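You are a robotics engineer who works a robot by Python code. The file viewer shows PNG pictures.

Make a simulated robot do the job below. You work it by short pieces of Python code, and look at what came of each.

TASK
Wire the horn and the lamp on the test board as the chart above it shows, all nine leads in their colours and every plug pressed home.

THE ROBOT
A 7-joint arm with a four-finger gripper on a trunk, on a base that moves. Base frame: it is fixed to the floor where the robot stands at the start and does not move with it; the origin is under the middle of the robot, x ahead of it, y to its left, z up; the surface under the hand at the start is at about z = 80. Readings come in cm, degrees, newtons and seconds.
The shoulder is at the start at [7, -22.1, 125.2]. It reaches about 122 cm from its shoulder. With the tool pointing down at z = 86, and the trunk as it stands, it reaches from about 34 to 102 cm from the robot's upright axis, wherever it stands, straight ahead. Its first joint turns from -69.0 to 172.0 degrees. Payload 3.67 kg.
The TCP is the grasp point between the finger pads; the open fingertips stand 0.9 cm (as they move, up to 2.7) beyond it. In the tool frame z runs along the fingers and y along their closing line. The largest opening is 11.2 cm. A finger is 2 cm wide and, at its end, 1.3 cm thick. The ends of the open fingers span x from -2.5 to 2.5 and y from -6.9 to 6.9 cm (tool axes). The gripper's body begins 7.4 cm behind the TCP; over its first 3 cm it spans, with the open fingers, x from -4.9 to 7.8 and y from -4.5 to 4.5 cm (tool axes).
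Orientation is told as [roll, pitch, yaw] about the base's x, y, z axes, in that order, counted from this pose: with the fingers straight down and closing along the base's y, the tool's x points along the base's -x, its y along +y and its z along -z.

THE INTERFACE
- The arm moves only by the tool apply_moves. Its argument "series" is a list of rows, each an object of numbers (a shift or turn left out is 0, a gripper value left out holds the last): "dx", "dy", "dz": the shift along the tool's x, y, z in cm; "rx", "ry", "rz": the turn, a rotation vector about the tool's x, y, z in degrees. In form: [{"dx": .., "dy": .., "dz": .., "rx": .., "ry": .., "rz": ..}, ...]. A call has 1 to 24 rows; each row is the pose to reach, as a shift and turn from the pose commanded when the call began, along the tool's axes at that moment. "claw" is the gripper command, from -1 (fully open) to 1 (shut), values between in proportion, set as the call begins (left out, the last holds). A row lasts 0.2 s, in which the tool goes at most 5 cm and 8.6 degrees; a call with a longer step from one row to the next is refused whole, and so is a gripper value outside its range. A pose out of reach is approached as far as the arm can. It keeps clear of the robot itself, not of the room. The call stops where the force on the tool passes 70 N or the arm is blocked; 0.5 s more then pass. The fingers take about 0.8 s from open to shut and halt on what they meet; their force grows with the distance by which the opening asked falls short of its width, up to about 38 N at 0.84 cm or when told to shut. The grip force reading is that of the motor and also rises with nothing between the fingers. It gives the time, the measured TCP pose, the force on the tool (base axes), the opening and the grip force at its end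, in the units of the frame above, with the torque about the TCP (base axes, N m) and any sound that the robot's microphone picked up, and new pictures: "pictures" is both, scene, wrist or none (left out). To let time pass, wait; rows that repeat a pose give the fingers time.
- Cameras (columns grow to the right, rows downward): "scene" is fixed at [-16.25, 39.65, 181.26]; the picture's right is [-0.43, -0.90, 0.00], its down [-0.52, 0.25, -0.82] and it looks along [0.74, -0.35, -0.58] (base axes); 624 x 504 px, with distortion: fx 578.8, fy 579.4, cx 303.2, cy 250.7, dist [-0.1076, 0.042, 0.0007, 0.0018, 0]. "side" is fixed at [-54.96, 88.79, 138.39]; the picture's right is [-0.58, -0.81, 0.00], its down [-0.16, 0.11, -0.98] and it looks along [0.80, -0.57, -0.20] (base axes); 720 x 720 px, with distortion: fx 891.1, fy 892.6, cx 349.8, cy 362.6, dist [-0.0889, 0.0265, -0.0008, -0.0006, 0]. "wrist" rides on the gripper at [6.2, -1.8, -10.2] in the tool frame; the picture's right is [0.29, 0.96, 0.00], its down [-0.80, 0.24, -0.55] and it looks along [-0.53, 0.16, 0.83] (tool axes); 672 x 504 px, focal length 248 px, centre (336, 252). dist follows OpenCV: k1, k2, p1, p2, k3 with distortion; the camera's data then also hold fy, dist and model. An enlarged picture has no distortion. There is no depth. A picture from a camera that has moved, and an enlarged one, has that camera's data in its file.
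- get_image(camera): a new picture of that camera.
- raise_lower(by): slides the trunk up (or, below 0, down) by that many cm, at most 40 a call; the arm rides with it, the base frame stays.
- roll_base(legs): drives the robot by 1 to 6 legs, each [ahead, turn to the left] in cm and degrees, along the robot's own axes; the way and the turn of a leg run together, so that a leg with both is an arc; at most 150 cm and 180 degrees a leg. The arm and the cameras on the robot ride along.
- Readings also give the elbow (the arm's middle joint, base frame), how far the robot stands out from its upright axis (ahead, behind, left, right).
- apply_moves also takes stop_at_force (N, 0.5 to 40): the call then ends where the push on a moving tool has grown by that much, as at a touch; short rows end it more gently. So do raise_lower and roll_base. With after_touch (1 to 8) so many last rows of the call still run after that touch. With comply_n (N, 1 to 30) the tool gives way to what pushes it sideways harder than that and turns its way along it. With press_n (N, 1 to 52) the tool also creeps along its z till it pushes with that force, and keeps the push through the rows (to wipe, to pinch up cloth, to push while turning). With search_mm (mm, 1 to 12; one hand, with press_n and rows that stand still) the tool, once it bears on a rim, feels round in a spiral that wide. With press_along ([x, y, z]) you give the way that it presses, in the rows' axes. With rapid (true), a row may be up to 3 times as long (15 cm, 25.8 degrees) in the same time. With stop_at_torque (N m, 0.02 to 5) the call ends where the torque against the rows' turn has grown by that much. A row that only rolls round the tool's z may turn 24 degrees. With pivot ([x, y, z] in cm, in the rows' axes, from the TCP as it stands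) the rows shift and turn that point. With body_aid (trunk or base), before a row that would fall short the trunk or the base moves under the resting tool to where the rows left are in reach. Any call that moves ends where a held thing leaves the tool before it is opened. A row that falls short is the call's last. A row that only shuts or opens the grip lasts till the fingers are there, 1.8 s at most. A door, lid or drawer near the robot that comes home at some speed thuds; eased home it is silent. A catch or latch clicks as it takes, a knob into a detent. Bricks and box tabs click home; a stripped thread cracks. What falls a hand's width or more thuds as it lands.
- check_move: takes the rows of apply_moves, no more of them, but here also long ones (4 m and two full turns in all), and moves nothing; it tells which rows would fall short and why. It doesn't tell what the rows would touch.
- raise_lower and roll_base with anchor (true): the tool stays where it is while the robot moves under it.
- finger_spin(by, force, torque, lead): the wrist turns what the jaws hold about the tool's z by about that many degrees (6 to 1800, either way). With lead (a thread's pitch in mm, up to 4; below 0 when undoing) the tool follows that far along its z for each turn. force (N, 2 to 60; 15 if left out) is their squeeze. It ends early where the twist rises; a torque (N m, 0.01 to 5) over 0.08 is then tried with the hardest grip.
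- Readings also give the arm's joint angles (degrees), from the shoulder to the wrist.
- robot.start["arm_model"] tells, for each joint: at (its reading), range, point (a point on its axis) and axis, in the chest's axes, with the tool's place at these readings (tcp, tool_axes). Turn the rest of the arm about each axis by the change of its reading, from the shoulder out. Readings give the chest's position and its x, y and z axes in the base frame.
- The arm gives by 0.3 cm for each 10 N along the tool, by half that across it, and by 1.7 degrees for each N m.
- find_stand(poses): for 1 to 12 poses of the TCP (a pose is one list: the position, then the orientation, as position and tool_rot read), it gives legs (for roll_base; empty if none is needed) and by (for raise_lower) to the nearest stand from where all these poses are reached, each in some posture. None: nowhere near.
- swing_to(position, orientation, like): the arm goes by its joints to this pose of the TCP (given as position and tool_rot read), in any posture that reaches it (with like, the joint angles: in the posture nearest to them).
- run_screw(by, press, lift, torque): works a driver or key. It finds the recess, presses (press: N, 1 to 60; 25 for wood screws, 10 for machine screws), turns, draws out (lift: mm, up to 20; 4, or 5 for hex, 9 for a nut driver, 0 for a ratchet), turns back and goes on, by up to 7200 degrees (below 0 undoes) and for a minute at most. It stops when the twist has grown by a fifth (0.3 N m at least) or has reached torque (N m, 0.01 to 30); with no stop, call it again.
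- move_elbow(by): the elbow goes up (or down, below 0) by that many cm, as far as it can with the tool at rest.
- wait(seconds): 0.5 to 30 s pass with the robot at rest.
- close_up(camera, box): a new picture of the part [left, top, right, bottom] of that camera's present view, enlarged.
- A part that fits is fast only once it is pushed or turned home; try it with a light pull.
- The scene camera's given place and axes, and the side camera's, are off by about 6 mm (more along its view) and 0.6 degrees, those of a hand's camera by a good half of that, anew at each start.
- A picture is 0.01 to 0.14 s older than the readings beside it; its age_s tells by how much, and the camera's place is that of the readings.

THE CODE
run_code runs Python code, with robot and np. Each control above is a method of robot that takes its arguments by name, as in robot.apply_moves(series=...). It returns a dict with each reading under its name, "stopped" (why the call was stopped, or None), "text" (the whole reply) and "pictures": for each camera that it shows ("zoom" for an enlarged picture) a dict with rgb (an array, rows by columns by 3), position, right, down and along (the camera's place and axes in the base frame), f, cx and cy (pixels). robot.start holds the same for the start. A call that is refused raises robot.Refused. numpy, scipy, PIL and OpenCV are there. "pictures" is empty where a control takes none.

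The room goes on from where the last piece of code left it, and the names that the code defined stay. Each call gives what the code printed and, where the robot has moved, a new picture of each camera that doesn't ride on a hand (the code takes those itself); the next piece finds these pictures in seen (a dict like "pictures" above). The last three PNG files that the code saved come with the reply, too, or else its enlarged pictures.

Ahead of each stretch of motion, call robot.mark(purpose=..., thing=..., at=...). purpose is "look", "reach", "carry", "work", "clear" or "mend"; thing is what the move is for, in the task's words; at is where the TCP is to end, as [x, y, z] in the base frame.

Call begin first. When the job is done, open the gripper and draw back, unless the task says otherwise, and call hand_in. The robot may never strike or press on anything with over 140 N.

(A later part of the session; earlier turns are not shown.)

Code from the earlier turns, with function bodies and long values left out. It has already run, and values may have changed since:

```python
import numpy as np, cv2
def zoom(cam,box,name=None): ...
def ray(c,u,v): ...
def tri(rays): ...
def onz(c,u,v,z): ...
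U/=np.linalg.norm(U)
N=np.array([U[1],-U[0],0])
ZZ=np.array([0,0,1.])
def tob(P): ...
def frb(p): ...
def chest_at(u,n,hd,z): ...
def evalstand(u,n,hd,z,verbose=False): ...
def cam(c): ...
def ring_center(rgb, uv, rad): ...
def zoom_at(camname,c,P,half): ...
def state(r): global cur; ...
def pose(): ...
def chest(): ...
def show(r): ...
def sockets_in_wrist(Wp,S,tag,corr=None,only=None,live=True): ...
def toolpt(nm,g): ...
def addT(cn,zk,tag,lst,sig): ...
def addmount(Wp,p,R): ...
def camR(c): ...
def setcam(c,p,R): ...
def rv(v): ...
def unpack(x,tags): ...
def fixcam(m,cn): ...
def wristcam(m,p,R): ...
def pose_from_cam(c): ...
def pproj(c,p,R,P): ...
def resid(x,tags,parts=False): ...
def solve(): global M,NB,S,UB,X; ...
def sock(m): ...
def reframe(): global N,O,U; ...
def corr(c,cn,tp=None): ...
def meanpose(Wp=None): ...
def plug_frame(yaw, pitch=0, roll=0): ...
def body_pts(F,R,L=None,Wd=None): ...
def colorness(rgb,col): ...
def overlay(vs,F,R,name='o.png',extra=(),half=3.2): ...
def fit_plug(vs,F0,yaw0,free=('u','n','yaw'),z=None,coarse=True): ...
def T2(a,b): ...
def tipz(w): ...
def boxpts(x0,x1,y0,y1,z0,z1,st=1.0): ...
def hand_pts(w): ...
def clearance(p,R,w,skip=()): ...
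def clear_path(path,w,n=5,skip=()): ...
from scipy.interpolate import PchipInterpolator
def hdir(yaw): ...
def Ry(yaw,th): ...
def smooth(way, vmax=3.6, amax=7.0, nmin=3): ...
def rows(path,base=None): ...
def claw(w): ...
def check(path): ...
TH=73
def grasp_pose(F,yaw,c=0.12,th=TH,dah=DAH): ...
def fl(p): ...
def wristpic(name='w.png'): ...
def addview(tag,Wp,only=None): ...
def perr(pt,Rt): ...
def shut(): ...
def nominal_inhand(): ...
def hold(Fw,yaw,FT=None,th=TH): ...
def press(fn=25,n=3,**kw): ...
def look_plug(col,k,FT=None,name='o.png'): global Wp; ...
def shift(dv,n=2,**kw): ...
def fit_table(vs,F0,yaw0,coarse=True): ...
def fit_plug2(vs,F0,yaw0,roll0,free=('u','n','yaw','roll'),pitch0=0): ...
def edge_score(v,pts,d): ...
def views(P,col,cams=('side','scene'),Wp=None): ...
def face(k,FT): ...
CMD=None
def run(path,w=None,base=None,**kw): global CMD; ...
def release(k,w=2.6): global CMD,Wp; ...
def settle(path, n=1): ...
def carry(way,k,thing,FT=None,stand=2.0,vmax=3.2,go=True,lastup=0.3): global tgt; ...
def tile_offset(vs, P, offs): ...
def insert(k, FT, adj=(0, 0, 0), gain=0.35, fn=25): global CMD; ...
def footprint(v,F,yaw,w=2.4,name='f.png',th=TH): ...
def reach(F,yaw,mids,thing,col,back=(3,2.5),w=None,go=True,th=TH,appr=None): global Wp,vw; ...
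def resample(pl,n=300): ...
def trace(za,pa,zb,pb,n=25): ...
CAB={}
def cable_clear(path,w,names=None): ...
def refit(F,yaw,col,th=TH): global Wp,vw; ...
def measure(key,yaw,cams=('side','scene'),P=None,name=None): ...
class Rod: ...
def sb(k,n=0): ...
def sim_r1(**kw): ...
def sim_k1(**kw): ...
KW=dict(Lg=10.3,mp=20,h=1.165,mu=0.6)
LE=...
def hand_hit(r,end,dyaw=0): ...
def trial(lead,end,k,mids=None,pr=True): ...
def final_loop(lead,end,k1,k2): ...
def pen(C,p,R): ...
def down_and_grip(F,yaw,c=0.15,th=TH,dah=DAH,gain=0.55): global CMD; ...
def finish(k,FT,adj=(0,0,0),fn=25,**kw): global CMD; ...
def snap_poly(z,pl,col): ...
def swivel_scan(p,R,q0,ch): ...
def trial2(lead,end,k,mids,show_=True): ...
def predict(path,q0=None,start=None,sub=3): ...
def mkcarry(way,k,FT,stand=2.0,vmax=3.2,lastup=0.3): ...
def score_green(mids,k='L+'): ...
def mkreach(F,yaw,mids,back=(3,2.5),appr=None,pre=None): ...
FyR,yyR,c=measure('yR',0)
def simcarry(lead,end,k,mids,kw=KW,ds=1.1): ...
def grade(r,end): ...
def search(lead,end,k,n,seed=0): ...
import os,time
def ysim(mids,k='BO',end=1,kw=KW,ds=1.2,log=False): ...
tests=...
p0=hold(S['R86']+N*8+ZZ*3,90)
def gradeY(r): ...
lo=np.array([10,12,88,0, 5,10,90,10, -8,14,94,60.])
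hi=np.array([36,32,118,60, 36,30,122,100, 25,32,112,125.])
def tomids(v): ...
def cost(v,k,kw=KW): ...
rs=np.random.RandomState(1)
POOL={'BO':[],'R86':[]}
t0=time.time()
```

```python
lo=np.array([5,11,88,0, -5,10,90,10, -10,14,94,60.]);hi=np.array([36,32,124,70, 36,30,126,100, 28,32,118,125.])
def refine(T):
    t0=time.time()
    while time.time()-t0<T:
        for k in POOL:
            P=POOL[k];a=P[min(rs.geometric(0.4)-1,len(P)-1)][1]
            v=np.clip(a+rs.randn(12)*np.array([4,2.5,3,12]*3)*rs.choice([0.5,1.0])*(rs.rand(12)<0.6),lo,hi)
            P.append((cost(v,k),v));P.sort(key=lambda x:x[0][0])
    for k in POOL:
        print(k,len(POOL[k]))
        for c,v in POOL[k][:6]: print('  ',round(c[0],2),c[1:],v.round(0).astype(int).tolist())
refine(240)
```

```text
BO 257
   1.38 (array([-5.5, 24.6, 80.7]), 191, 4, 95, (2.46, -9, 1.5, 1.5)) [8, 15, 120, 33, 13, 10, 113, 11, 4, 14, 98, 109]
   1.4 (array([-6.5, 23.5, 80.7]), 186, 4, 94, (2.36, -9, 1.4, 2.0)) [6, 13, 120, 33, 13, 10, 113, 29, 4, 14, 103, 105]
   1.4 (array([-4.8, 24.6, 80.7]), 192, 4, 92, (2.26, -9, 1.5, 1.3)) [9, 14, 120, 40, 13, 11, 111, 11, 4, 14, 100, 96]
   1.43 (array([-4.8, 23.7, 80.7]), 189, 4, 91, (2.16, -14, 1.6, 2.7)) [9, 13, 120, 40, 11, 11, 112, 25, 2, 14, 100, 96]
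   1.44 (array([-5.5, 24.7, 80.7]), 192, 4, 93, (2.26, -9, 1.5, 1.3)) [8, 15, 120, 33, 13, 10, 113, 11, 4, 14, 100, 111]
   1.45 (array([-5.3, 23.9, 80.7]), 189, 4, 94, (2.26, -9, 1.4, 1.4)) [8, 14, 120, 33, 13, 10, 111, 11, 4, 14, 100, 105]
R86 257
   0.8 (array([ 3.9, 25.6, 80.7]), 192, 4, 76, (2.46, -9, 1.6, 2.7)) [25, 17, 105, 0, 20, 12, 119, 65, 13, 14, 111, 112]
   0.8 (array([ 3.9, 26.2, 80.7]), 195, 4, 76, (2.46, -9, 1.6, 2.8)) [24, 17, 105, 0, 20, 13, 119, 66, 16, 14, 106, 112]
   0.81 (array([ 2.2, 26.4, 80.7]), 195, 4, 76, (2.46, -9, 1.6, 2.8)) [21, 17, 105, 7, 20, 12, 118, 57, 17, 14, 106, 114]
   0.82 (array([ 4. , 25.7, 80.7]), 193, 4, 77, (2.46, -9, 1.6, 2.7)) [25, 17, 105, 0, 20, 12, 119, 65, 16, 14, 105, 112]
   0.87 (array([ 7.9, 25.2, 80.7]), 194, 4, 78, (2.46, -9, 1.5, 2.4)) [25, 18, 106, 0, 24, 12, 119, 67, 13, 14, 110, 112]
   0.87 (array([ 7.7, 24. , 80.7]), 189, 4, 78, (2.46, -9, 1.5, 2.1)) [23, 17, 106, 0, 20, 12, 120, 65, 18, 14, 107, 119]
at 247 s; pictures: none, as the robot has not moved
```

```python
KWS=[KW,dict(KW,Lg=9,mu=0.45),dict(KW,Lg=11.5,mu=0.8),dict(KW,Lg=11.5,mu=0.4),dict(KW,Lg=9,mu=0.9,h=1.19)]
tests={'A':[([25,17,105],0),([20,12,119],65),([13,14,111],112)],
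'B':[([26,19,104],20),([19,12,119],60),([13,14,110],95)],
'C':[([25,19,104],25),([17,12,120],55),([13,14,111],90)],
'D':[([25,19,104],25),([16,12,121],45),([14,14,111],85)],
'E':[([26,20,102],20),([19,11,118],45),([15,13,110],85)],
'F':[([24,20,104],25),([14,11,121],50),([14,15,110],95)]}
for nm,m in tests.items():
    print(nm)
    for kw in KWS:
        r_=ysim(m,k='R86',kw=kw,ds=1.0);print('   ',r_.plug(0),round(r_.mx,1),round(r_.len),gradeY(r_))
```

```text
A
    (array([ 4.7, 25.4, 80.7]), 192, 4) 33.7 76 (2.46, -9, 1.6, 2.6)
    (array([ 4.5, 25.1, 80.7]), 190, 2) 33.7 76 (2.76, -4, 1.9, 1.7)
    (array([ 5.2, 25.7, 80.8]), 195, 5) 33.7 76 (2.06, -14, 1.4, 3.1)
    (array([ 5.5, 25.8, 80.8]), 197, 5) 33.7 76 (1.96, -14, 1.3, 3.0)
    (array([ 2.1, 25.4, 80.7]), 181, 2) 34.0 76 (3.0, 0, 1.9, 2.8)
B
    (array([ 4. , 26.8, 80.7]), 197, 4) 33.7 76 (2.46, -9, 1.6, 2.8)
    (array([ 3.9, 26.3, 80.7]), 195, 2) 33.7 76 (2.76, -4, 1.9, 1.5)
    (array([ 4.4, 27.1, 80.8]), 200, 5) 33.7 76 (2.06, -14, 1.4, 3.7)
    (array([ 4.6, 27.4, 80.8]), 202, 5) 33.7 76 (2.16, -14, 1.5, 3.5)
    (array([ 1.5, 26.5, 80.7]), 186, 2) 33.9 76 (3.0, 0, 1.9, 2.8)
C
    (array([ 4.1, 25.9, 80.7]), 194, 4) 33.6 77 (2.46, -9, 1.6, 2.7)
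    (array([ 3.8, 25.5, 80.7]), 192, 2) 33.7 77 (2.76, -4, 1.9, 1.5)
    (array([ 4.7, 26. , 80.8]), 196, 5) 33.7 77 (1.96, -14, 1.3, 3.3)
    (array([ 4.9, 26.2, 80.8]), 198, 5) 33.7 77 (2.06, -14, 1.4, 3.2)
    (array([ 1.3, 25.9, 80.7]), 183, 2) 33.9 77 (3.0, 0, 1.9, 2.9)
D
    (array([ 5. , 23.6, 80.7]), 186, 4) 33.7 79 (2.36, -9, 1.4, 2.3)
    (array([ 4.7, 23.7, 80.7]), 185, 2) 33.7 79 (2.76, -4, 1.8, 1.6)
    (array([ 5.7, 23.2, 80.8]), 187, 5) 33.7 79 (1.86, -14, 1.2, 2.8)
    (array([ 5.9, 23. , 80.8]), 188, 5) 33.7 79 (1.86, -14, 1.2, 2.4)
    (array([ 1.9, 24.5, 80.7]), 178, 2) 33.9 79 (3.0, 0, 1.9, 2.4)
E
    (array([ 1.6, 26.7, 80.7]), 196, 4) 33.7 73 (2.46, -9, 1.7, 2.7)
    (array([ 1.7, 26.1, 80.7]), 195, 2) 33.7 73 (2.66, -4, 1.8, 1.4)
    (array([ 1.7, 27. , 80.8]), 199, 5) 33.7 73 (2.06, -14, 1.4, 3.6)
    (array([ 1.7, 27.1, 80.8]), 201, 5) 33.7 73 (2.16, -14, 1.5, 3.1)
    (array([-0.5, 26.5, 80.7]), 187, 2) 33.9 73 (3.0, 0, 1.8, 2.5)
F
    (array([ 3.7, 22.9, 80.7]), 182, 4) 33.6 81 (2.36, -9, 1.4, 1.7)
    (array([ 3.2, 23.2, 80.7]), 182, 2) 33.7 81 (2.46, -9, 2.1, 1.8)
    (array([ 4.6, 22.3, 80.8]), 183, 5) 33.7 81 (1.86, -14, 1.2, 2.5)
    (array([ 4.6, 22.2, 80.8]), 185, 5) 33.7 81 (1.76, -14, 1.1, 2.3)
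    (array([ 0.6, 24.3, 80.7]), 177, 2) 33.9 81 (3.0, 0, 1.8, 2.4)
at 247 s; pictures: none, as the robot has not moved
```

```python
release('F2',2.4)
FyR2,yyR,im=measure('yR',0,P=FyR-1.3*hdir(0),name='o.png')
for mids in([([-8,18,107],80),([18,30,98],35)],[([-6,18,107],80),([22,30,97],30)]):
    path,pg=mkreach(FyR2,yyR,mids,appr=ZZ*5-U*1.0)
    print(len(path),predict(path),clear_path(path,2.8,skip=('F2',)),cable_clear(path[2:],2.8))
```

```text
t 247.4 stop None tcp_b [-16.34   3.6  103.81] rot [0.2, 73.0, -138.6] F(u,n,z) [ 0.1  0.6 -0.3] w 2.37 gf 0.0 q [74.5, 25.6, 87.4, 119.1, 3.4, 54.5, 78.9] elbow [ 20.  57. 112.] {}
yR {'u': 35.37, 'n': 33.68, 'dz': 0.0, 'yaw': -0.43, 'pitch': 0.0, 'roll': 4.7, 'z': 80.62} 0.47
25 (array([ 57.,  47.,  93., 104.,  -5., 103., 110.]), 'elbow', array([ 22.,  78., 105.]), 'err', np.float64(0.0), 'margin', 5) [('finger/plugF3', (0.69, 0)), ('finger/plugF1', (0.71, 0)), ('finger/fuse', (0.83, 1)), ('finger/board', (1.13, 0)), ('finger/table', (1.74, 24))] [('r1/finger', (3.0, 0)), ('r3/finger', (3.0, 0)), ('r2/finger', (3.8, 0)), ('r3/knuckle', (5.7, 0)), ('r2/knuckle', (6.0, 0))]
25 (array([ 57.,  47.,  93., 104.,  -5., 103., 110.]), 'elbow', array([ 22.,  78., 105.]), 'err', np.float64(0.0), 'margin', 7) [('finger/plugF1', (0.68, 0)), ('finger/plugF3', (0.72, 0)), ('finger/fuse', (0.85, 1)), ('finger/board', (1.17, 0)), ('finger/table', (1.74, 24))] [('r1/finger', (2.9, 0)), ('r3/finger', (2.9, 0)), ('r2/finger', (3.9, 0)), ('r3/knuckle', (5.5, 0)), ('r1/knuckle', (6.0, 0))]
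at 247 s; pictures: scene, side, o.png
```

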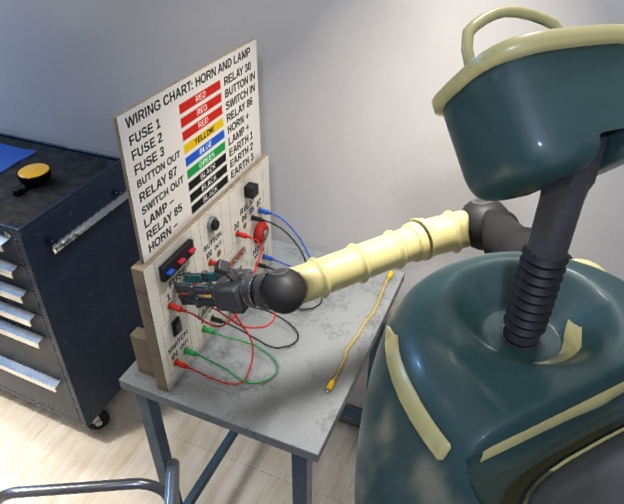

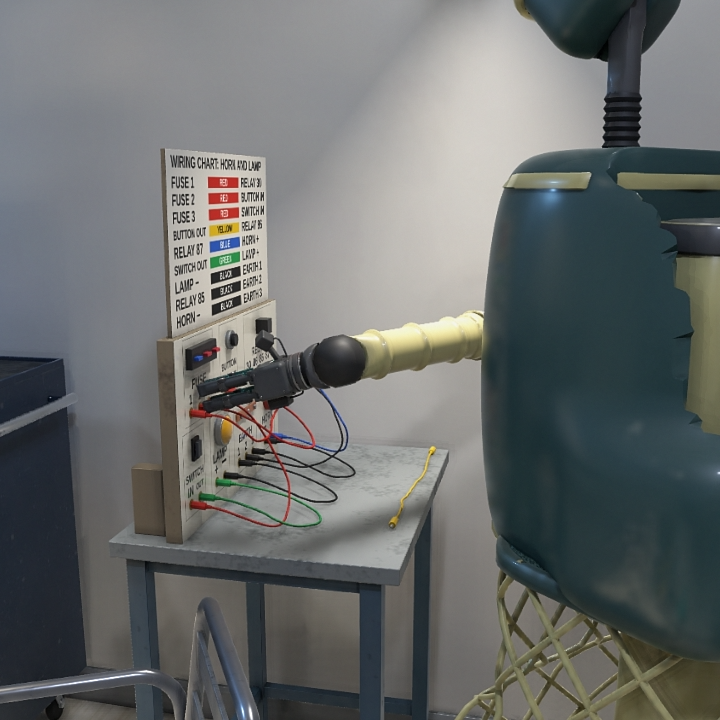

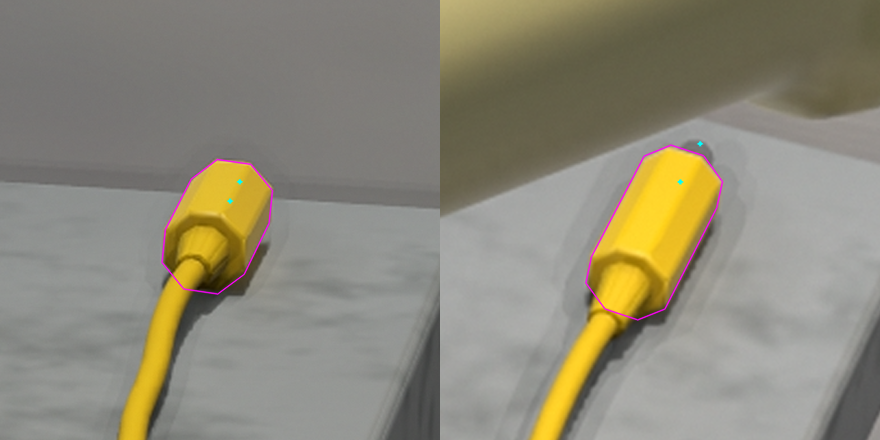

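```python
for mids in([([-6,15,106],80),([22,27,97],35)],[([-4,14,107],75),([22,26,98],32)]):
    path,pg=mkreach(FyR2,yyR,mids,back=(3.5,1.6),appr=ZZ*5-U*1.0)
    print(len(path),predict(path),clear_path(path,2.6,skip=('F2',)),cable_clear(path[2:],2.8))
    print([predict(path[:i])[0].astype(int).tolist() for i in range(3,len(path),3)])
check(path[:24])
```

```text
25 (array([ 57.,  47.,  93., 104.,  -6., 103., 110.]), 'elbow', array([ 22.,  78., 105.]), 'err', np.float64(0.0), 'margin', 9) [('finger/plugF1', (0.71, 0)), ('finger/plugF3', (0.89, 0)), ('finger/board', (1.42, 0)), ('finger/table', (1.74, 24)), ('finger/fuse', (1.88, 1))] [('r1/finger', (2.1, 0)), ('r3/finger', (2.1, 0)), ('r2/finger', (3.9, 0)), ('r3/knuckle', (4.8, 0)), ('r1/knuckle', (5.4, 0))]
[[75, 32, 88, 126, 4, 57, 79], [74, 41, 89, 132, 3, 60, 81], [72, 49, 89, 133, 0, 64, 84], [70, 53, 90, 129, -3, 70, 89], [66, 54, 91, 124, -6, 78, 94], [63, 52, 92, 118, -6, 93, 100], [59, 48, 94, 109, -4, 106, 107], [57, 47, 93, 104, -5, 103, 110]]
25 (array([ 58.,  47.,  93., 104.,  -5., 103., 110.]), 'elbow', array([ 22.,  78., 105.]), 'err', np.float64(0.0), 'margin', 9) [('finger/plugF1', (0.72, 0)), ('finger/plugF3', (0.88, 0)), ('finger/board', (1.4, 0)), ('finger/table', (1.74, 24)), ('finger/fuse', (1.87, 1))] [('r1/finger', (2.3, 0)), ('r3/finger', (2.3, 0)), ('r2/finger', (3.9, 0)), ('r3/knuckle', (4.9, 0)), ('k3/finger', (5.3, 11))]
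[[76, 31, 88, 126, 5, 57, 79], [75, 39, 89, 130, 4, 64, 81], [74, 45, 90, 131, 2, 69, 84], [71, 50, 91, 128, -1, 74, 89], [68, 52, 91, 123, -4, 82, 94], [64, 51, 92, 118, -5, 95, 100], [60, 48, 94, 109, -4, 106, 107], [58, 47, 93, 104, -5, 103, 110]]
every row is in reach
at 247 s; pictures: scene, side
```

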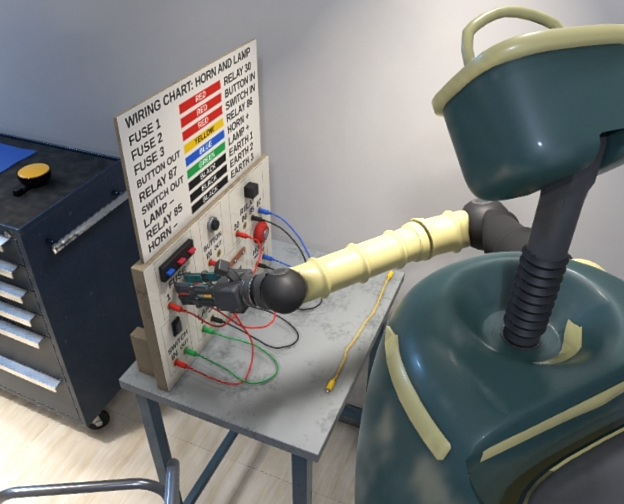

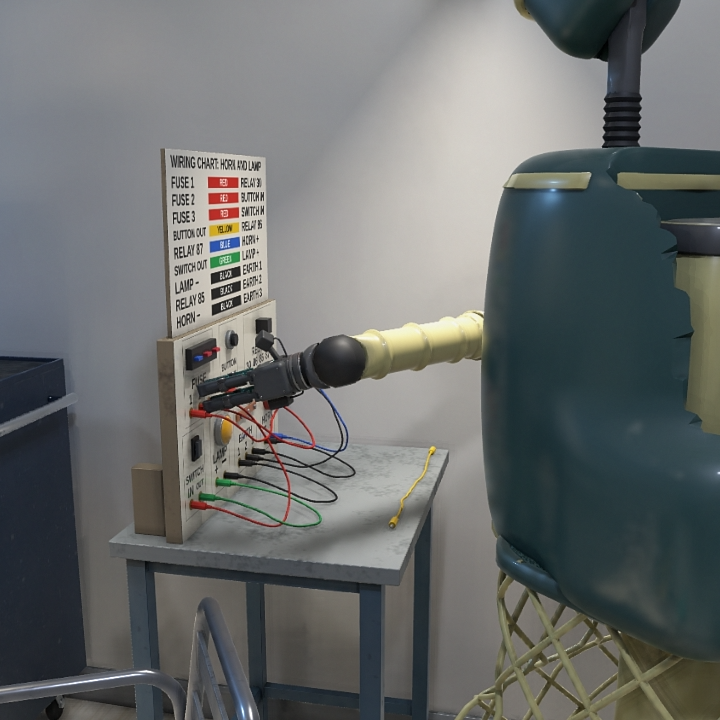

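```python
path=path[:-2]+[path[-1]]
robot.mark(purpose='reach',thing='right plug of the yellow lead',at=fl(pg))
r=run(path)
F2_,y2_=refit(FyR2,yyR,'y')
```

```text
t 252.5 stop None tcp_b [31.96 33.64 84.73] rot [-0.1, 73.0, 130.9] F(u,n,z) [-0.1  0.2 -0.5] w 2.37 gf 0.1 q [58.0, 47.1, 91.9, 103.9, -5.0, 103.1, 110.6] elbow [ 22.  78. 106.] {}
   meas-cmd [ 0.09 -0.01 -0.18] [0.1 0.  0. ]
{'u': 35.25, 'n': 33.7, 'dz': 0.0, 'yaw': -1.38, 'pitch': 0.0, 'roll': 40.17, 'z': 80.62} 0.61 moved [-0.12  0.02  0.  ]
at 253 s; pictures: scene, side, w.png, o.png
```

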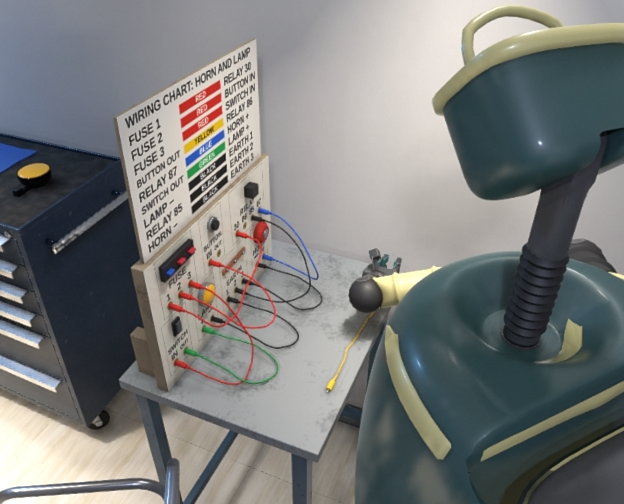

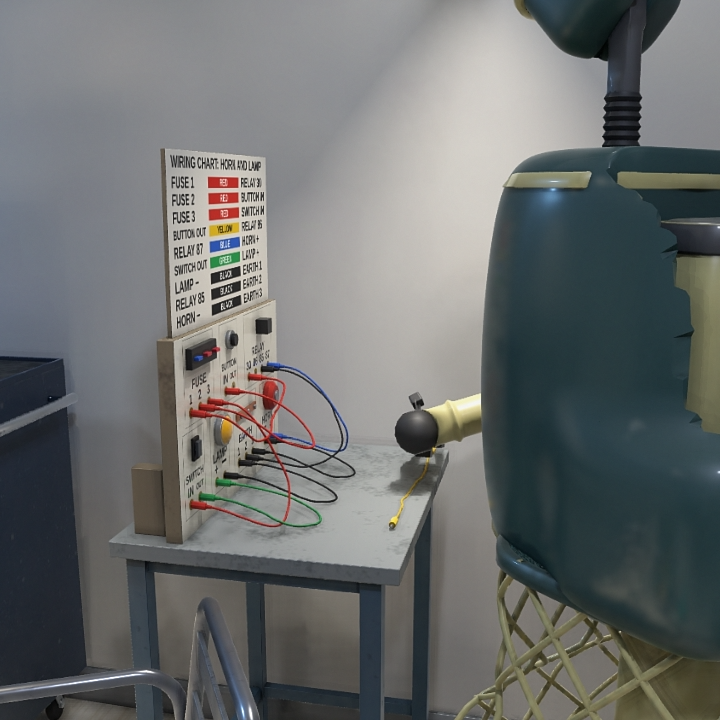

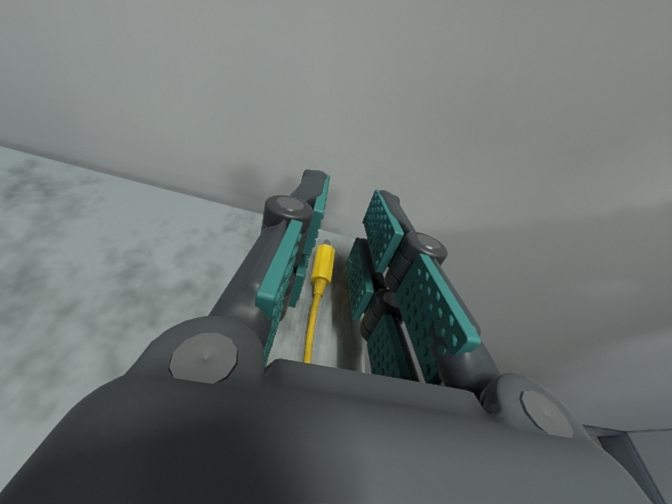

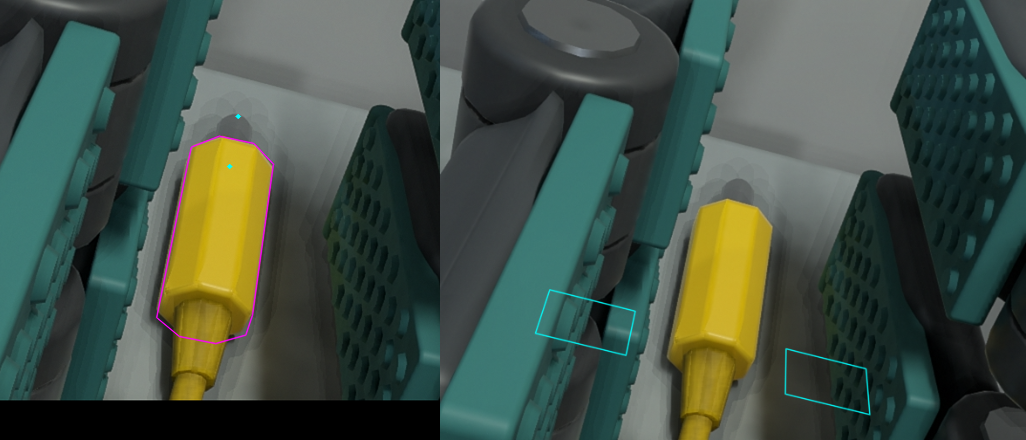

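```python
FT=down_and_grip(F2_,-0.8,gain=0.55)
Fb=tob(F2_)
for mids in([([26,20,102],24),([18.5,11.5,118.5],50),([14.5,13,110],86)],[([27,21,101],28),([18.5,11.5,119],55),([14,13,110],90)]):
    path=mkcarry([(Fb+[-0.6,-0.3,3.4],4)]+mids,'R86',FT,lastup=0.8)
    print(len(path),predict(path),clear_path(path[1:],1.3),cable_clear(path,1.3))
    print([predict(path[:i])[0].astype(int).tolist() for i in range(3,len(path),3)])
    for kw in KWS[:3]:
        r_=ysim(mids,k='R86',kw=kw,ds=1.0);print('   ',r_.plug(0),round(r_.mx,1),round(r_.len),gradeY(r_))
```

```text
t 253.5 stop None tcp_b [31.69 33.67 83.26] rot [-0.2, 73.0, 130.5] F(u,n,z) [1.3 0.1 0. ] w 2.37 gf 0.1 q [56.8, 46.3, 92.3, 102.7, -5.7, 103.0, 111.2] elbow [ 22.  78. 105.] {}
   meas-cmd [-0.03  0.03 -0.12] [0.2 0.  0. ]
t 254.0 stop None tcp_b [31.72 33.68 83.22] rot [-0.2, 73.0, 130.5] F(u,n,z) [-0.8 -0.2 -0.3] w 1.24 gf 37.9 q [56.8, 46.3, 92.3, 102.7, -5.7, 102.9, 111.2] elbow [ 22.  78. 105.] {}
in hand [-1.51  0.    4.08] nominal [-1.54  0.    4.13]
28 (array([ 73.,  45.,  95., 105.,  24.,  23.,  56.]), 'elbow', array([ 25.,  73., 114.]), 'err', np.float64(0.0), 'margin', 13) [('finger/plugR30', (1.44, 25)), ('finger/plugR85', (1.45, 26)), ('finger/board', (2.24, 26)), ('finger/relay', (2.76, 25)), ('finger/horn', (3.28, 26))] [('r2/finger', (-0.0, 26)), ('k3/knuckle', (1.3, 27)), ('k3/finger', (1.8, 27)), ('r2/knuckle', (2.0, 27)), ('b/knuckle', (4.8, 27))]
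[[60, 50, 92, 111, -5, 99, 106], [65, 49, 94, 115, -3, 98, 100], [70, 45, 95, 116, 1, 97, 94], [76, 43, 98, 119, 8, 92, 86], [82, 43, 102, 120, 17, 81, 78], [80, 52, 102, 122, 22, 56, 69], [78, 58, 97, 120, 30, 30, 57], [74, 51, 95, 112, 26, 24, 56], [73, 45, 95, 105, 24, 23, 56]]
    (array([ 2.2, 26.8, 80.7]), 197, 4) 33.7 74 (2.46, -9, 1.6, 2.6)
    (array([ 2.2, 26.3, 80.7]), 195, 2) 33.7 74 (2.46, -9, 2.2, 2.7)
    (array([ 2.4, 27.2, 80.8]), 199, 5) 33.7 74 (2.16, -14, 1.5, 3.9)
30 (array([ 72.,  45.,  96., 105.,  25.,  23.,  55.]), 'elbow', array([ 25.,  73., 114.]), 'err', np.float64(0.0), 'margin', 12) [('finger/plugR30', (1.45, 28)), ('finger/plugR85', (1.45, 28)), ('finger/board', (2.24, 28)), ('finger/relay', (2.76, 26)), ('finger/horn', (3.28, 28))] [('r2/finger', (-0.0, 28)), ('k3/knuckle', (1.3, 29)), ('k3/finger', (1.8, 29)), ('r2/knuckle', (2.0, 29)), ('b/knuckle', (4.8, 29))]
[[60, 50, 92, 110, -6, 99, 106], [65, 50, 93, 115, -4, 95, 100], [70, 48, 94, 118, 0, 91, 94], [75, 47, 97, 120, 7, 86, 87], [81, 46, 100, 121, 16, 79, 80], [83, 49, 102, 121, 22, 64, 72], [81, 57, 97, 120, 32, 33, 57], [78, 56, 94, 117, 31, 24, 54], [72, 47, 96, 108, 25, 23, 55]]
    (array([ 3.7, 26.7, 80.7]), 197, 4) 33.7 75 (2.46, -9, 1.6, 2.7)
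    (array([ 3.5, 26.1, 80.7]), 195, 2) 33.7 75 (2.46, -9, 2.2, 2.6)
    (array([ 4. , 27.1, 80.8]), 199, 5) 33.7 75 (2.16, -14, 1.5, 3.9)
at 254 s; pictures: scene, side
```

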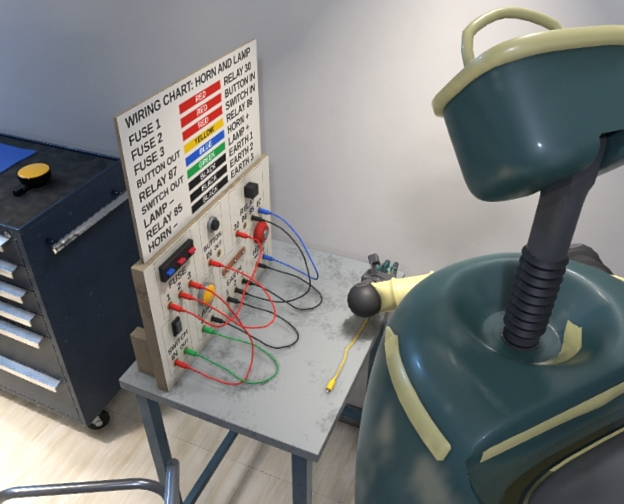

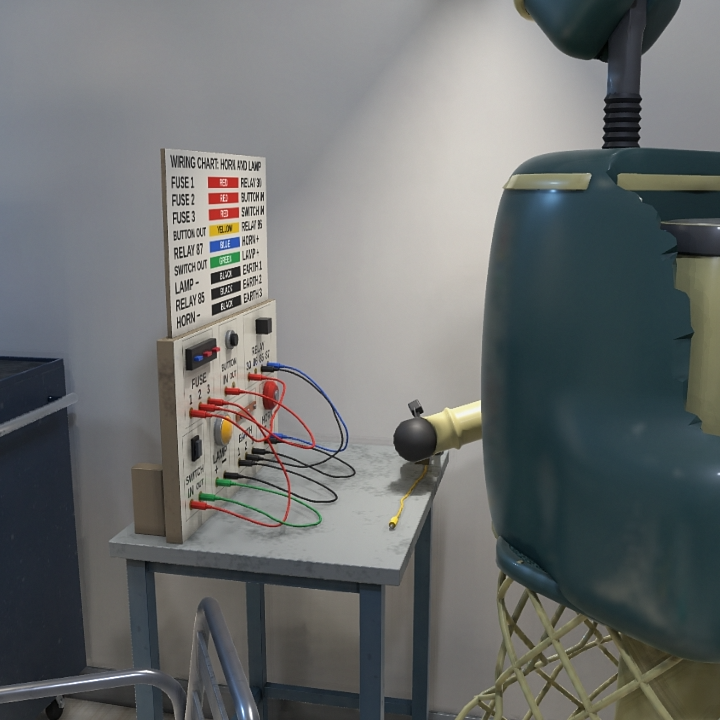

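```python
mids=[([26,20,102],24),([18.5,11.5,118.5],50),([14.5,13,110],86)]
way=[CMD]+[hold(frb(b),y,FT) for b,y in[(Fb+[-0.6,-0.3,3.4],4)]+mids[:2]]
path=smooth(way,vmax=3.2);print(len(path),predict(path),clear_path(path[1:],1.3),cable_clear(path,1.3))
robot.mark(purpose='carry',thing='yellow plug to RELAY 86',at=fl(hold(S['R86']+N*2,90,FT)[0]))
r=run(path)
za=zoom('scene',[230,230,410,410],'a.png')
```

```text
17 (array([ 82.,  45., 102., 120.,  18.,  77.,  77.]), 'elbow', array([ 26.,  72., 121.]), 'err', np.float64(0.0), 'margin', 13) [('finger/table', (3.81, 0)), ('finger/wall', (4.49, 0)), ('knuckle/table', (4.94, 0)), ('box/table', (5.03, 0)), ('body/table', (6.51, 0))] [('b/knuckle', (9.1, 8)), ('b/finger', (9.2, 9)), ('k3/body', (9.3, 7)), ('k3/knuckle', (9.3, 8)), ('b/body', (10.0, 6))]
t 258.0 stop None tcp_b [ 16.22  13.86 121.16] rot [0.0, 73.0, -178.6] F(u,n,z) [-0.6  0.3 -0.1] w 1.24 gf 37.5 q [82.5, 44.5, 101.6, 120.1, 18.0, 77.0, 77.2] elbow [ 26.  72. 121.] {}
   meas-cmd [-0.05 -0.3   0.02] [ 0.1  0.  -0. ]
at 258 s; pictures: scene, side, a.png
```

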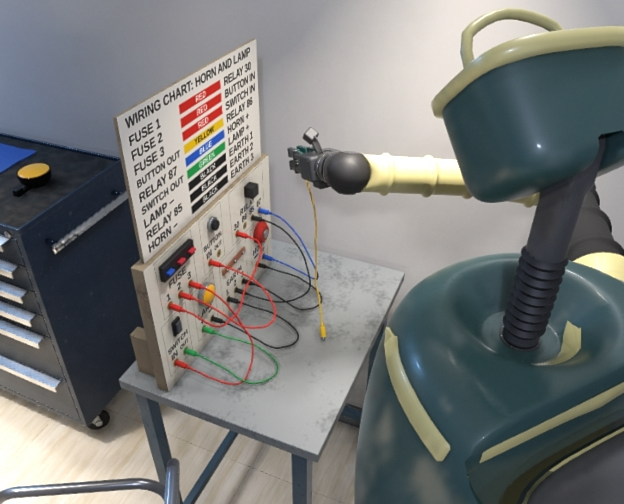

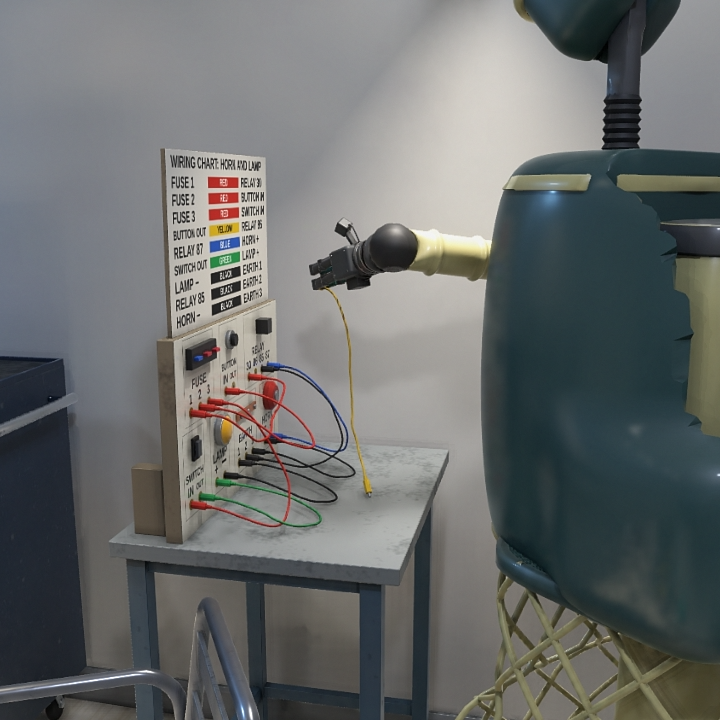

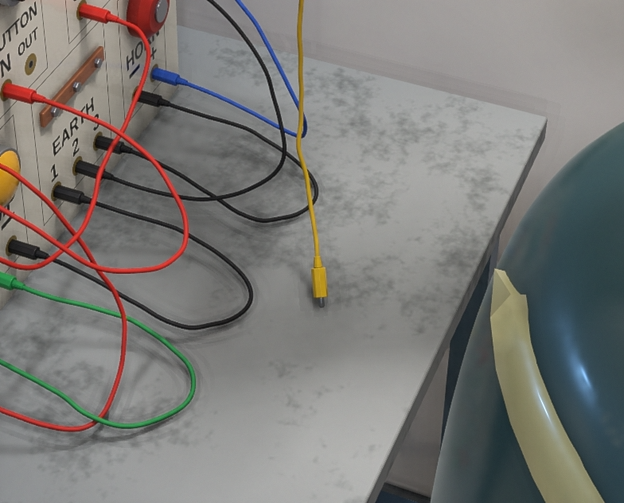

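```python
zb=zoom('side',[330,440,410,520],'b.png');za=zoom('scene',[295,295,355,355],'a.png')
import copy
A,B=LE['y'];BASE=[]
for kw in KWS:
    r_=Rod(A,B,**kw);r_.step()
    F0=np.array(B,float);prev=np.r_[F0,0]
    for p,R in path:
        f=tob(p+R@FT);z=R[:,2];y=np.degrees(np.arctan2(-z@N,z@U));now=np.r_[f,y]
        for s in(1/3,2/3,1): x=prev+(now-prev)*s;r_.clamp(1,x[:3],x[3]);r_.step(it=18)
        prev=now
    r_.step();BASE.append(r_);print(r_.plug(0))
print(prev)
```

```text
(array([ 2.1, 26. , 80.6]), 215, -58)
(array([ 2.2, 26.1, 80.6]), 217, -52)
(array([ 2.4, 25.9, 80.6]), 214, -64)
(array([ 2.7, 25.9, 80.6]), 215, -64)
(array([-0.1, 26.9, 80.6]), 215, -48)
[ 18.5  11.5 118.5  50. ]
at 259 s; pictures: b.png, a.png
```

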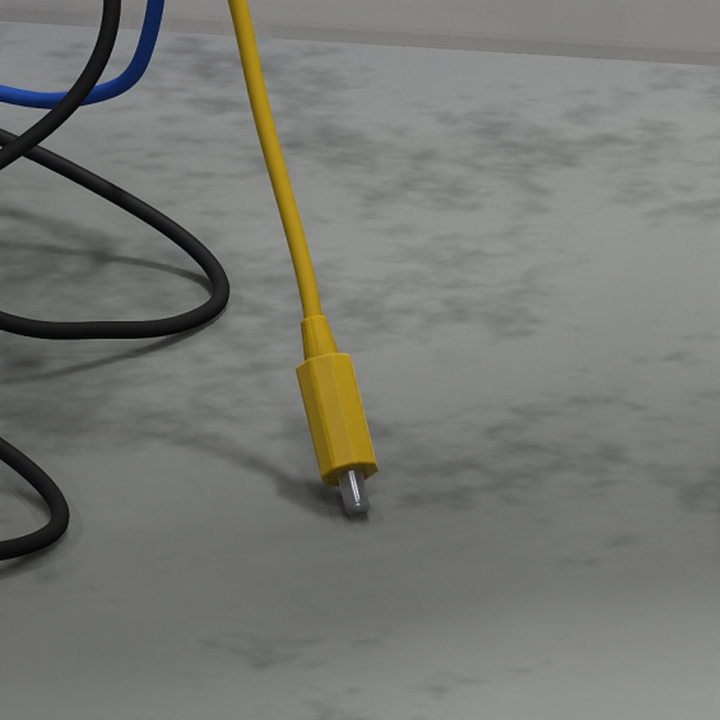

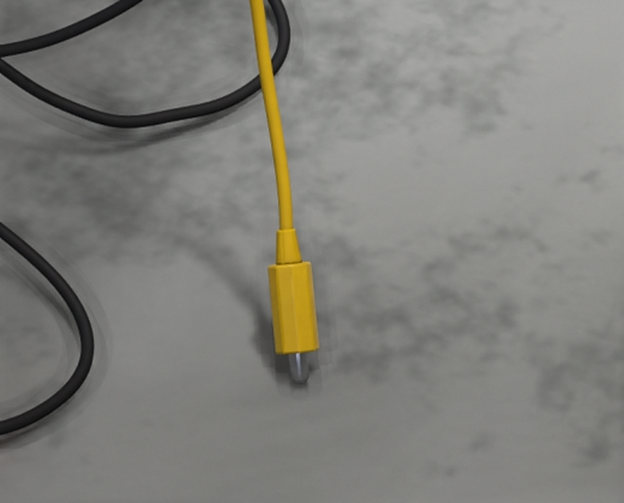

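```python
tip=tri([ray(za,299,380),ray(zb,357,515)])[0];bo=tri([ray(za,286,230),ray(zb,313,317)])[0];d=tob(tip)-tob(bo)
print(tob(tip).round(1),tob(bo).round(1),np.degrees(np.arctan2(-d[1],d[0]))%360,np.degrees(np.arcsin(d[2]/np.linalg.norm(d))))
def descend(r0,mids,k='R86',ds=0.9):
    r=copy.deepcopy(r0);way=[(prev[:3],prev[3])]+mids+[(sb(k,4.2)+[0,0,.8],90),(sb(k),90)]
    W=np.array([list(b)+[y] for b,y in way],float);seg=np.maximum(np.linalg.norm(np.diff(W[:,:3],axis=0),axis=1),abs(np.diff(W[:,3]))/6)+1e-6
    ss=np.r_[0,np.cumsum(seg)];f=PchipInterpolator(ss,W)
    for t in np.linspace(0,ss[-1],int(ss[-1]/ds)+2)[1:]:
        y=f(t);r.clamp(1,y[:3],y[3]);r.step(it=18)
    r.step();return r
tests={'a':[([14.5,13,110],86)],'b':[([16,14,108],90)],'c':[([18,15,108],95),([14,10,103.5],95)],'d':[([15,10,108],80)],'e':[([18,17,106],90),([14,11,103],92)]}
for nm,m in tests.items():
    print(nm,[(descend(b,m).plug(0)) for b in BASE[:3]+BASE[4:]])
r_=descend(BASE[0],tests['b']);print(r_.x[::3].round(0).astype(int).tolist(),gradeY(r_))
```

```text
[ 5.7 25.7 78.9] [ 8.  24.3 82.5] 212.0117658177827 -53.08703190883378
a [(array([ 2.1, 26.9, 80.7]), 197, 4), (array([ 2.1, 26.4, 80.7]), 195, 2), (array([ 2.4, 27.2, 80.8]), 199, 5), (array([-0.2, 26.6, 80.7]), 188, 2)]
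b [(array([ 2.1, 27. , 80.7]), 198, 4), (array([ 2.2, 26.6, 80.7]), 196, 2), (array([ 2.4, 27.3, 80.8]), 200, 5), (array([-0.2, 26.8, 80.7]), 189, 2)]
c [(array([ 2.1, 27.1, 80.7]), 198, 4), (array([ 2.2, 26.8, 80.7]), 197, 2), (array([ 2.4, 27.3, 80.8]), 200, 5), (array([-0.1, 27. , 80.7]), 189, 2)]
d [(array([ 2.1, 26.3, 80.7]), 195, 4), (array([ 2. , 25.8, 80.7]), 193, 2), (array([ 2.4, 26.8, 80.8]), 198, 5), (array([-0.3, 26.4, 80.6]), 192, 2)]
e [(array([ 2.1, 27.4, 80.7]), 199, 4), (array([ 2.2, 27. , 80.7]), 198, 2), (array([ 2.3, 27.7, 80.8]), 201, 5), (array([-0.1, 27.1, 80.7]), 190, 2)]
[[2, 27, 81], [5, 26, 80], [9, 25, 80], [12, 23, 80], [15, 21, 81], [17, 19, 83], [18, 16, 85], [18, 14, 88], [17, 13, 91], [16, 11, 94], [15, 10, 97], [14, 8, 99], [13, 5, 101], [13, 1, 101]] (2.46, -9, 1.6, 2.5)
at 259 s; pictures: none, as the robot has not moved
```

```python
path=mkcarry([([14.8,12,109.5],84)],'R86',FT,lastup=0.8)
print(len(path),predict(path),clear_path(path,1.3))
robot.mark(purpose='carry',thing='yellow plug to RELAY 86',at=fl(path[-1][0]))
r=run(path)
vs=look_plug('y','R86',FT)
```

```text
13 (array([ 74.,  45.,  94., 105.,  23.,  22.,  58.]), 'elbow', array([ 25.,  73., 115.]), 'err', np.float64(0.0), 'margin', 22) [('finger/plugR30', (1.44, 11)), ('finger/plugR85', (1.45, 12)), ('finger/board', (2.24, 12)), ('finger/relay', (2.76, 11)), ('finger/horn', (3.28, 12))]
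t 261.7 stop None tcp_b [ 12.93   5.39 103.94] rot [-1.1, 73.1, -139.8] F(u,n,z) [ 0.5  0.2 -0.1] w 1.31 gf 37.5 q [74.3, 45.1, 93.6, 105.1, 22.9, 22.2, 58.3] elbow [ 25.  73. 115.] {}
   meas-cmd [-0.07 -0.07  0.12] [0.  0.1 0.3]
face [-0.07  1.97  0.11]
at 262 s; pictures: scene, side, o.png
```

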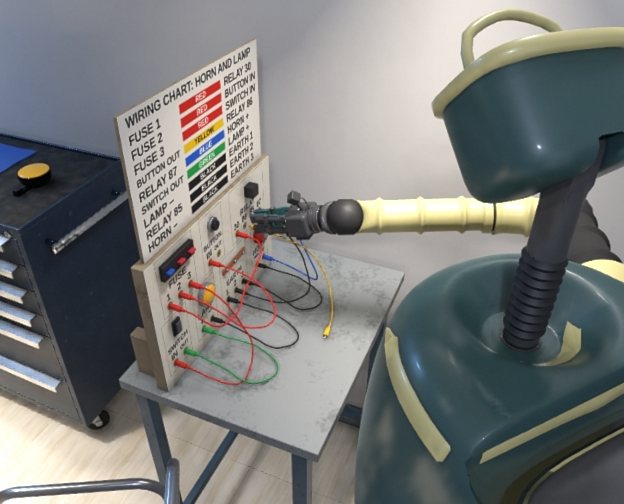

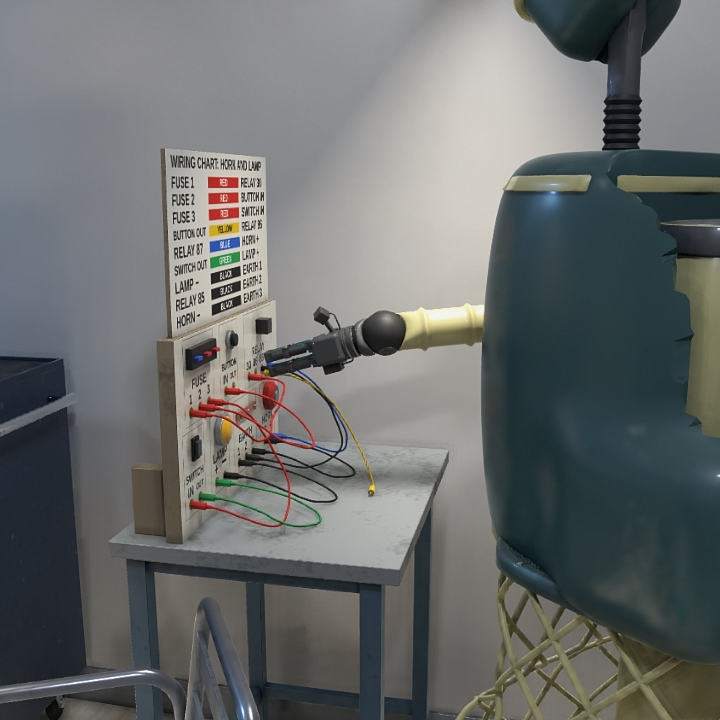

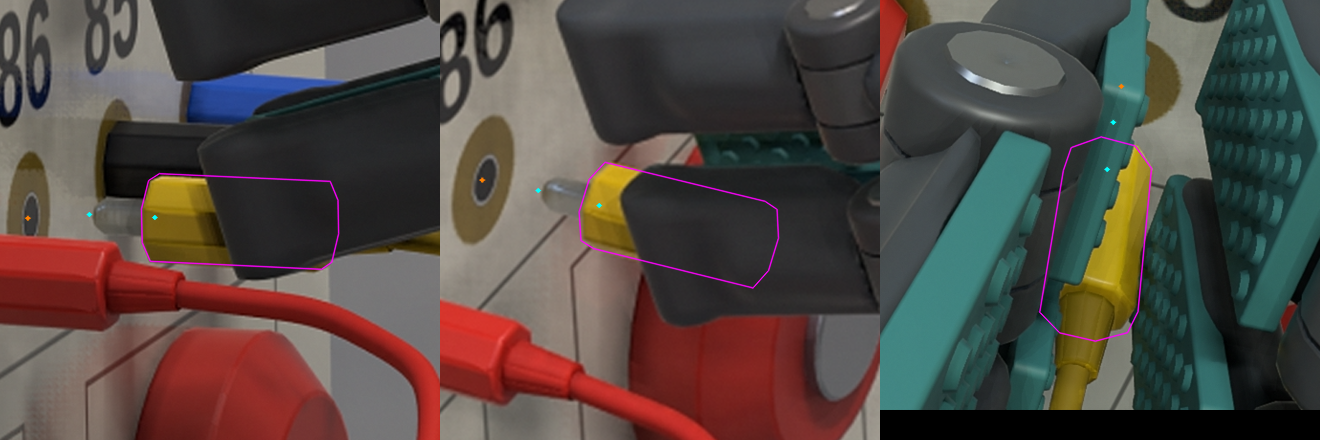

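```python
o=tile_offset(vs,S['R86']+N,[(2,3),(2,2)]);print(o.round(2))
ok=insert('R86',FT,adj=o,gain=0.7);print(ok)
za=zoom('scene',[250,210,380,360],'a.png');zb=zoom('side',[255,360,405,510],'b.png')
```

```text
[ 0.03  0.02 -0.05]
t 263.8 stop stopped in row 6: the force on the tool changed by as much as was asked; the commanded pose now lies on the row's line, as far along as the tool got tcp_b [ 12.91   4.01 103.78] rot [-1.1, 73.1, -139.8] F(u,n,z) [0.4 1.7 0.2] w 1.31 gf 37.6 q [74.7, 43.6, 93.3, 103.3, 23.2, 22.0, 58.2] elbow [ 25.  72. 115.] {}
   meas-cmd [-0.1   0.19 -0.01] [0.  0.1 0.3]
face [-0.07  0.56 -0.08]
t 264.6 stop None tcp_b [ 13.     3.44 103.91] rot [-0.1, 72.7, -138.6] F(u,n,z) [-1.2  9.6  0. ] w 1.31 gf 37.7 q [75.5, 42.9, 92.5, 102.5, 23.9, 22.1, 57.8] elbow [ 25.  71. 115.] {}
['mean force: [-6.57, -4.99, 0.92]', 'heard: snap']
face [0.02 0.01 0.03]
t 265.5 stop None tcp_b [ 12.97   3.46 103.88] rot [0.5, 73.1, -138.3] F(u,n,z) [2.7 0.3 0.8] w 1.31 gf 37.4 q [74.7, 43.0, 93.3, 102.8, 22.8, 22.4, 58.1] elbow [ 25.  71. 115.] {}
{'mean force': [1.36, -1.77, 0.37]}
pull 0.1 face [0.01 0.01 0.02]
False
at 266 s; pictures: scene, side, a.png, b.png
```

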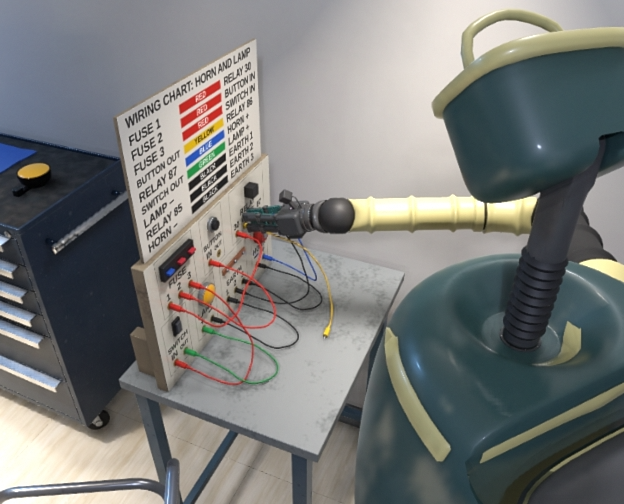

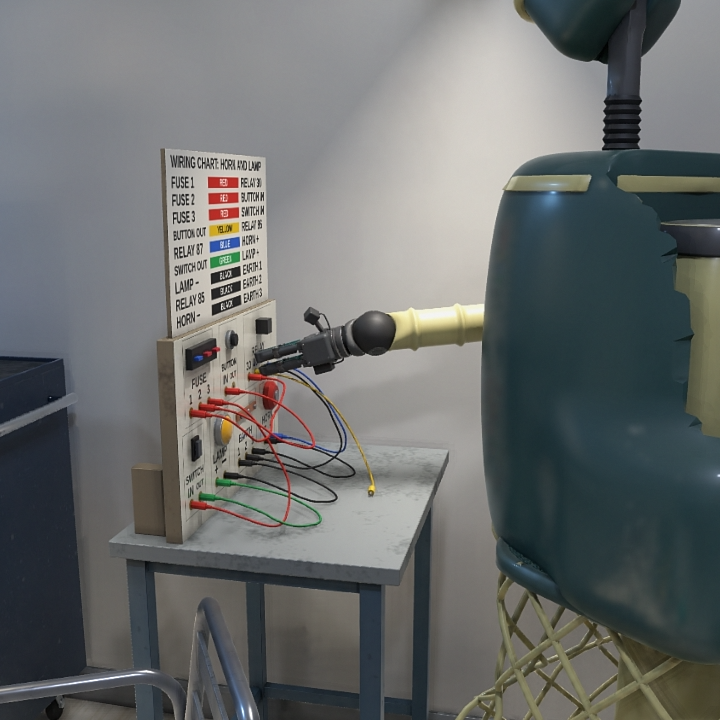

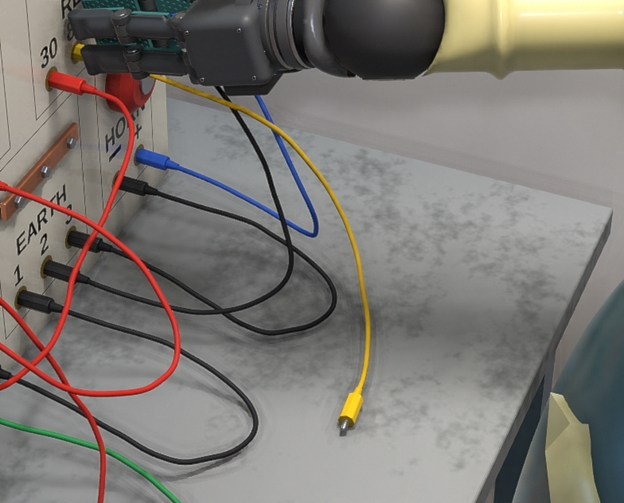

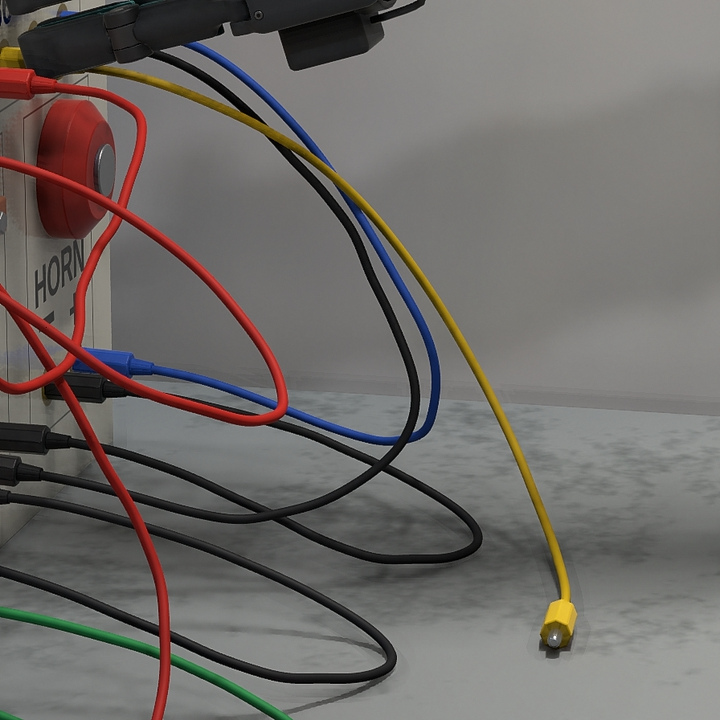

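```python
r=shift(N*0.2,n=2,hold=2);print('pull',round(np.dot(r['mean force'],N),1),(face('R86',FT)+o).round(2))
pa=[(356,396),(364,360),(367,320),(363,280),(352,235),(333,195),(305,158),(270,127),(235,108),(195,92),(150,75)]
pb=[(561,605),(563,580),(553,545),(535,495),(510,435),(480,375),(445,312),(405,258),(360,202),(320,168),(262,128),(200,98),(150,80),(95,68)]
C=trace(za,pa,zb,pb);print(np.array([tob(c) for c in C]).round(1).tolist())
P0=onz(za,350,408,80.6) if True else None
print(tob(P0))
```

```text
t 266.4 stop None tcp_b [ 12.99   3.48 103.87] rot [0.1, 73.4, -138.3] F(u,n,z) [ 1.  -4.9  1.1] w 1.31 gf 37.8 q [74.5, 43.1, 93.5, 102.8, 22.6, 21.8, 58.2] elbow [ 25.  71. 115.] {}
{'mean force': [4.56, 3.16, 0.69]}
pull -5.5 [0.01 0.01 0.03]
[[10.8, 25.1, 79.4], [12.4, 24.8, 78.9], [14.0, 24.4, 78.7], [15.7, 24.0, 78.8], [17.3, 23.5, 79.1], [18.8, 22.9, 79.4], [20.3, 22.2, 80.0], [21.5, 21.5, 80.8], [22.6, 20.7, 81.8], [23.4, 19.8, 83.0], [23.9, 19.0, 84.4], [24.0, 18.2, 85.9], [23.8, 17.4, 87.4], [23.4, 16.6, 88.8], [23.0, 15.7, 90.2], [22.4, 14.9, 91.6], [21.7, 14.1, 92.9], [21.0, 13.2, 94.1], [20.1, 12.2, 95.3], [19.2, 11.2, 96.3], [18.3, 10.2, 97.3], [17.5, 9.0, 98.2], [16.8, 7.7, 98.9], [16.3, 6.2, 99.6], [16.4, 4.5, 99.8]]
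[ 7.10034913 25.9955059  80.6       ]
at 266 s; pictures: scene, side
```

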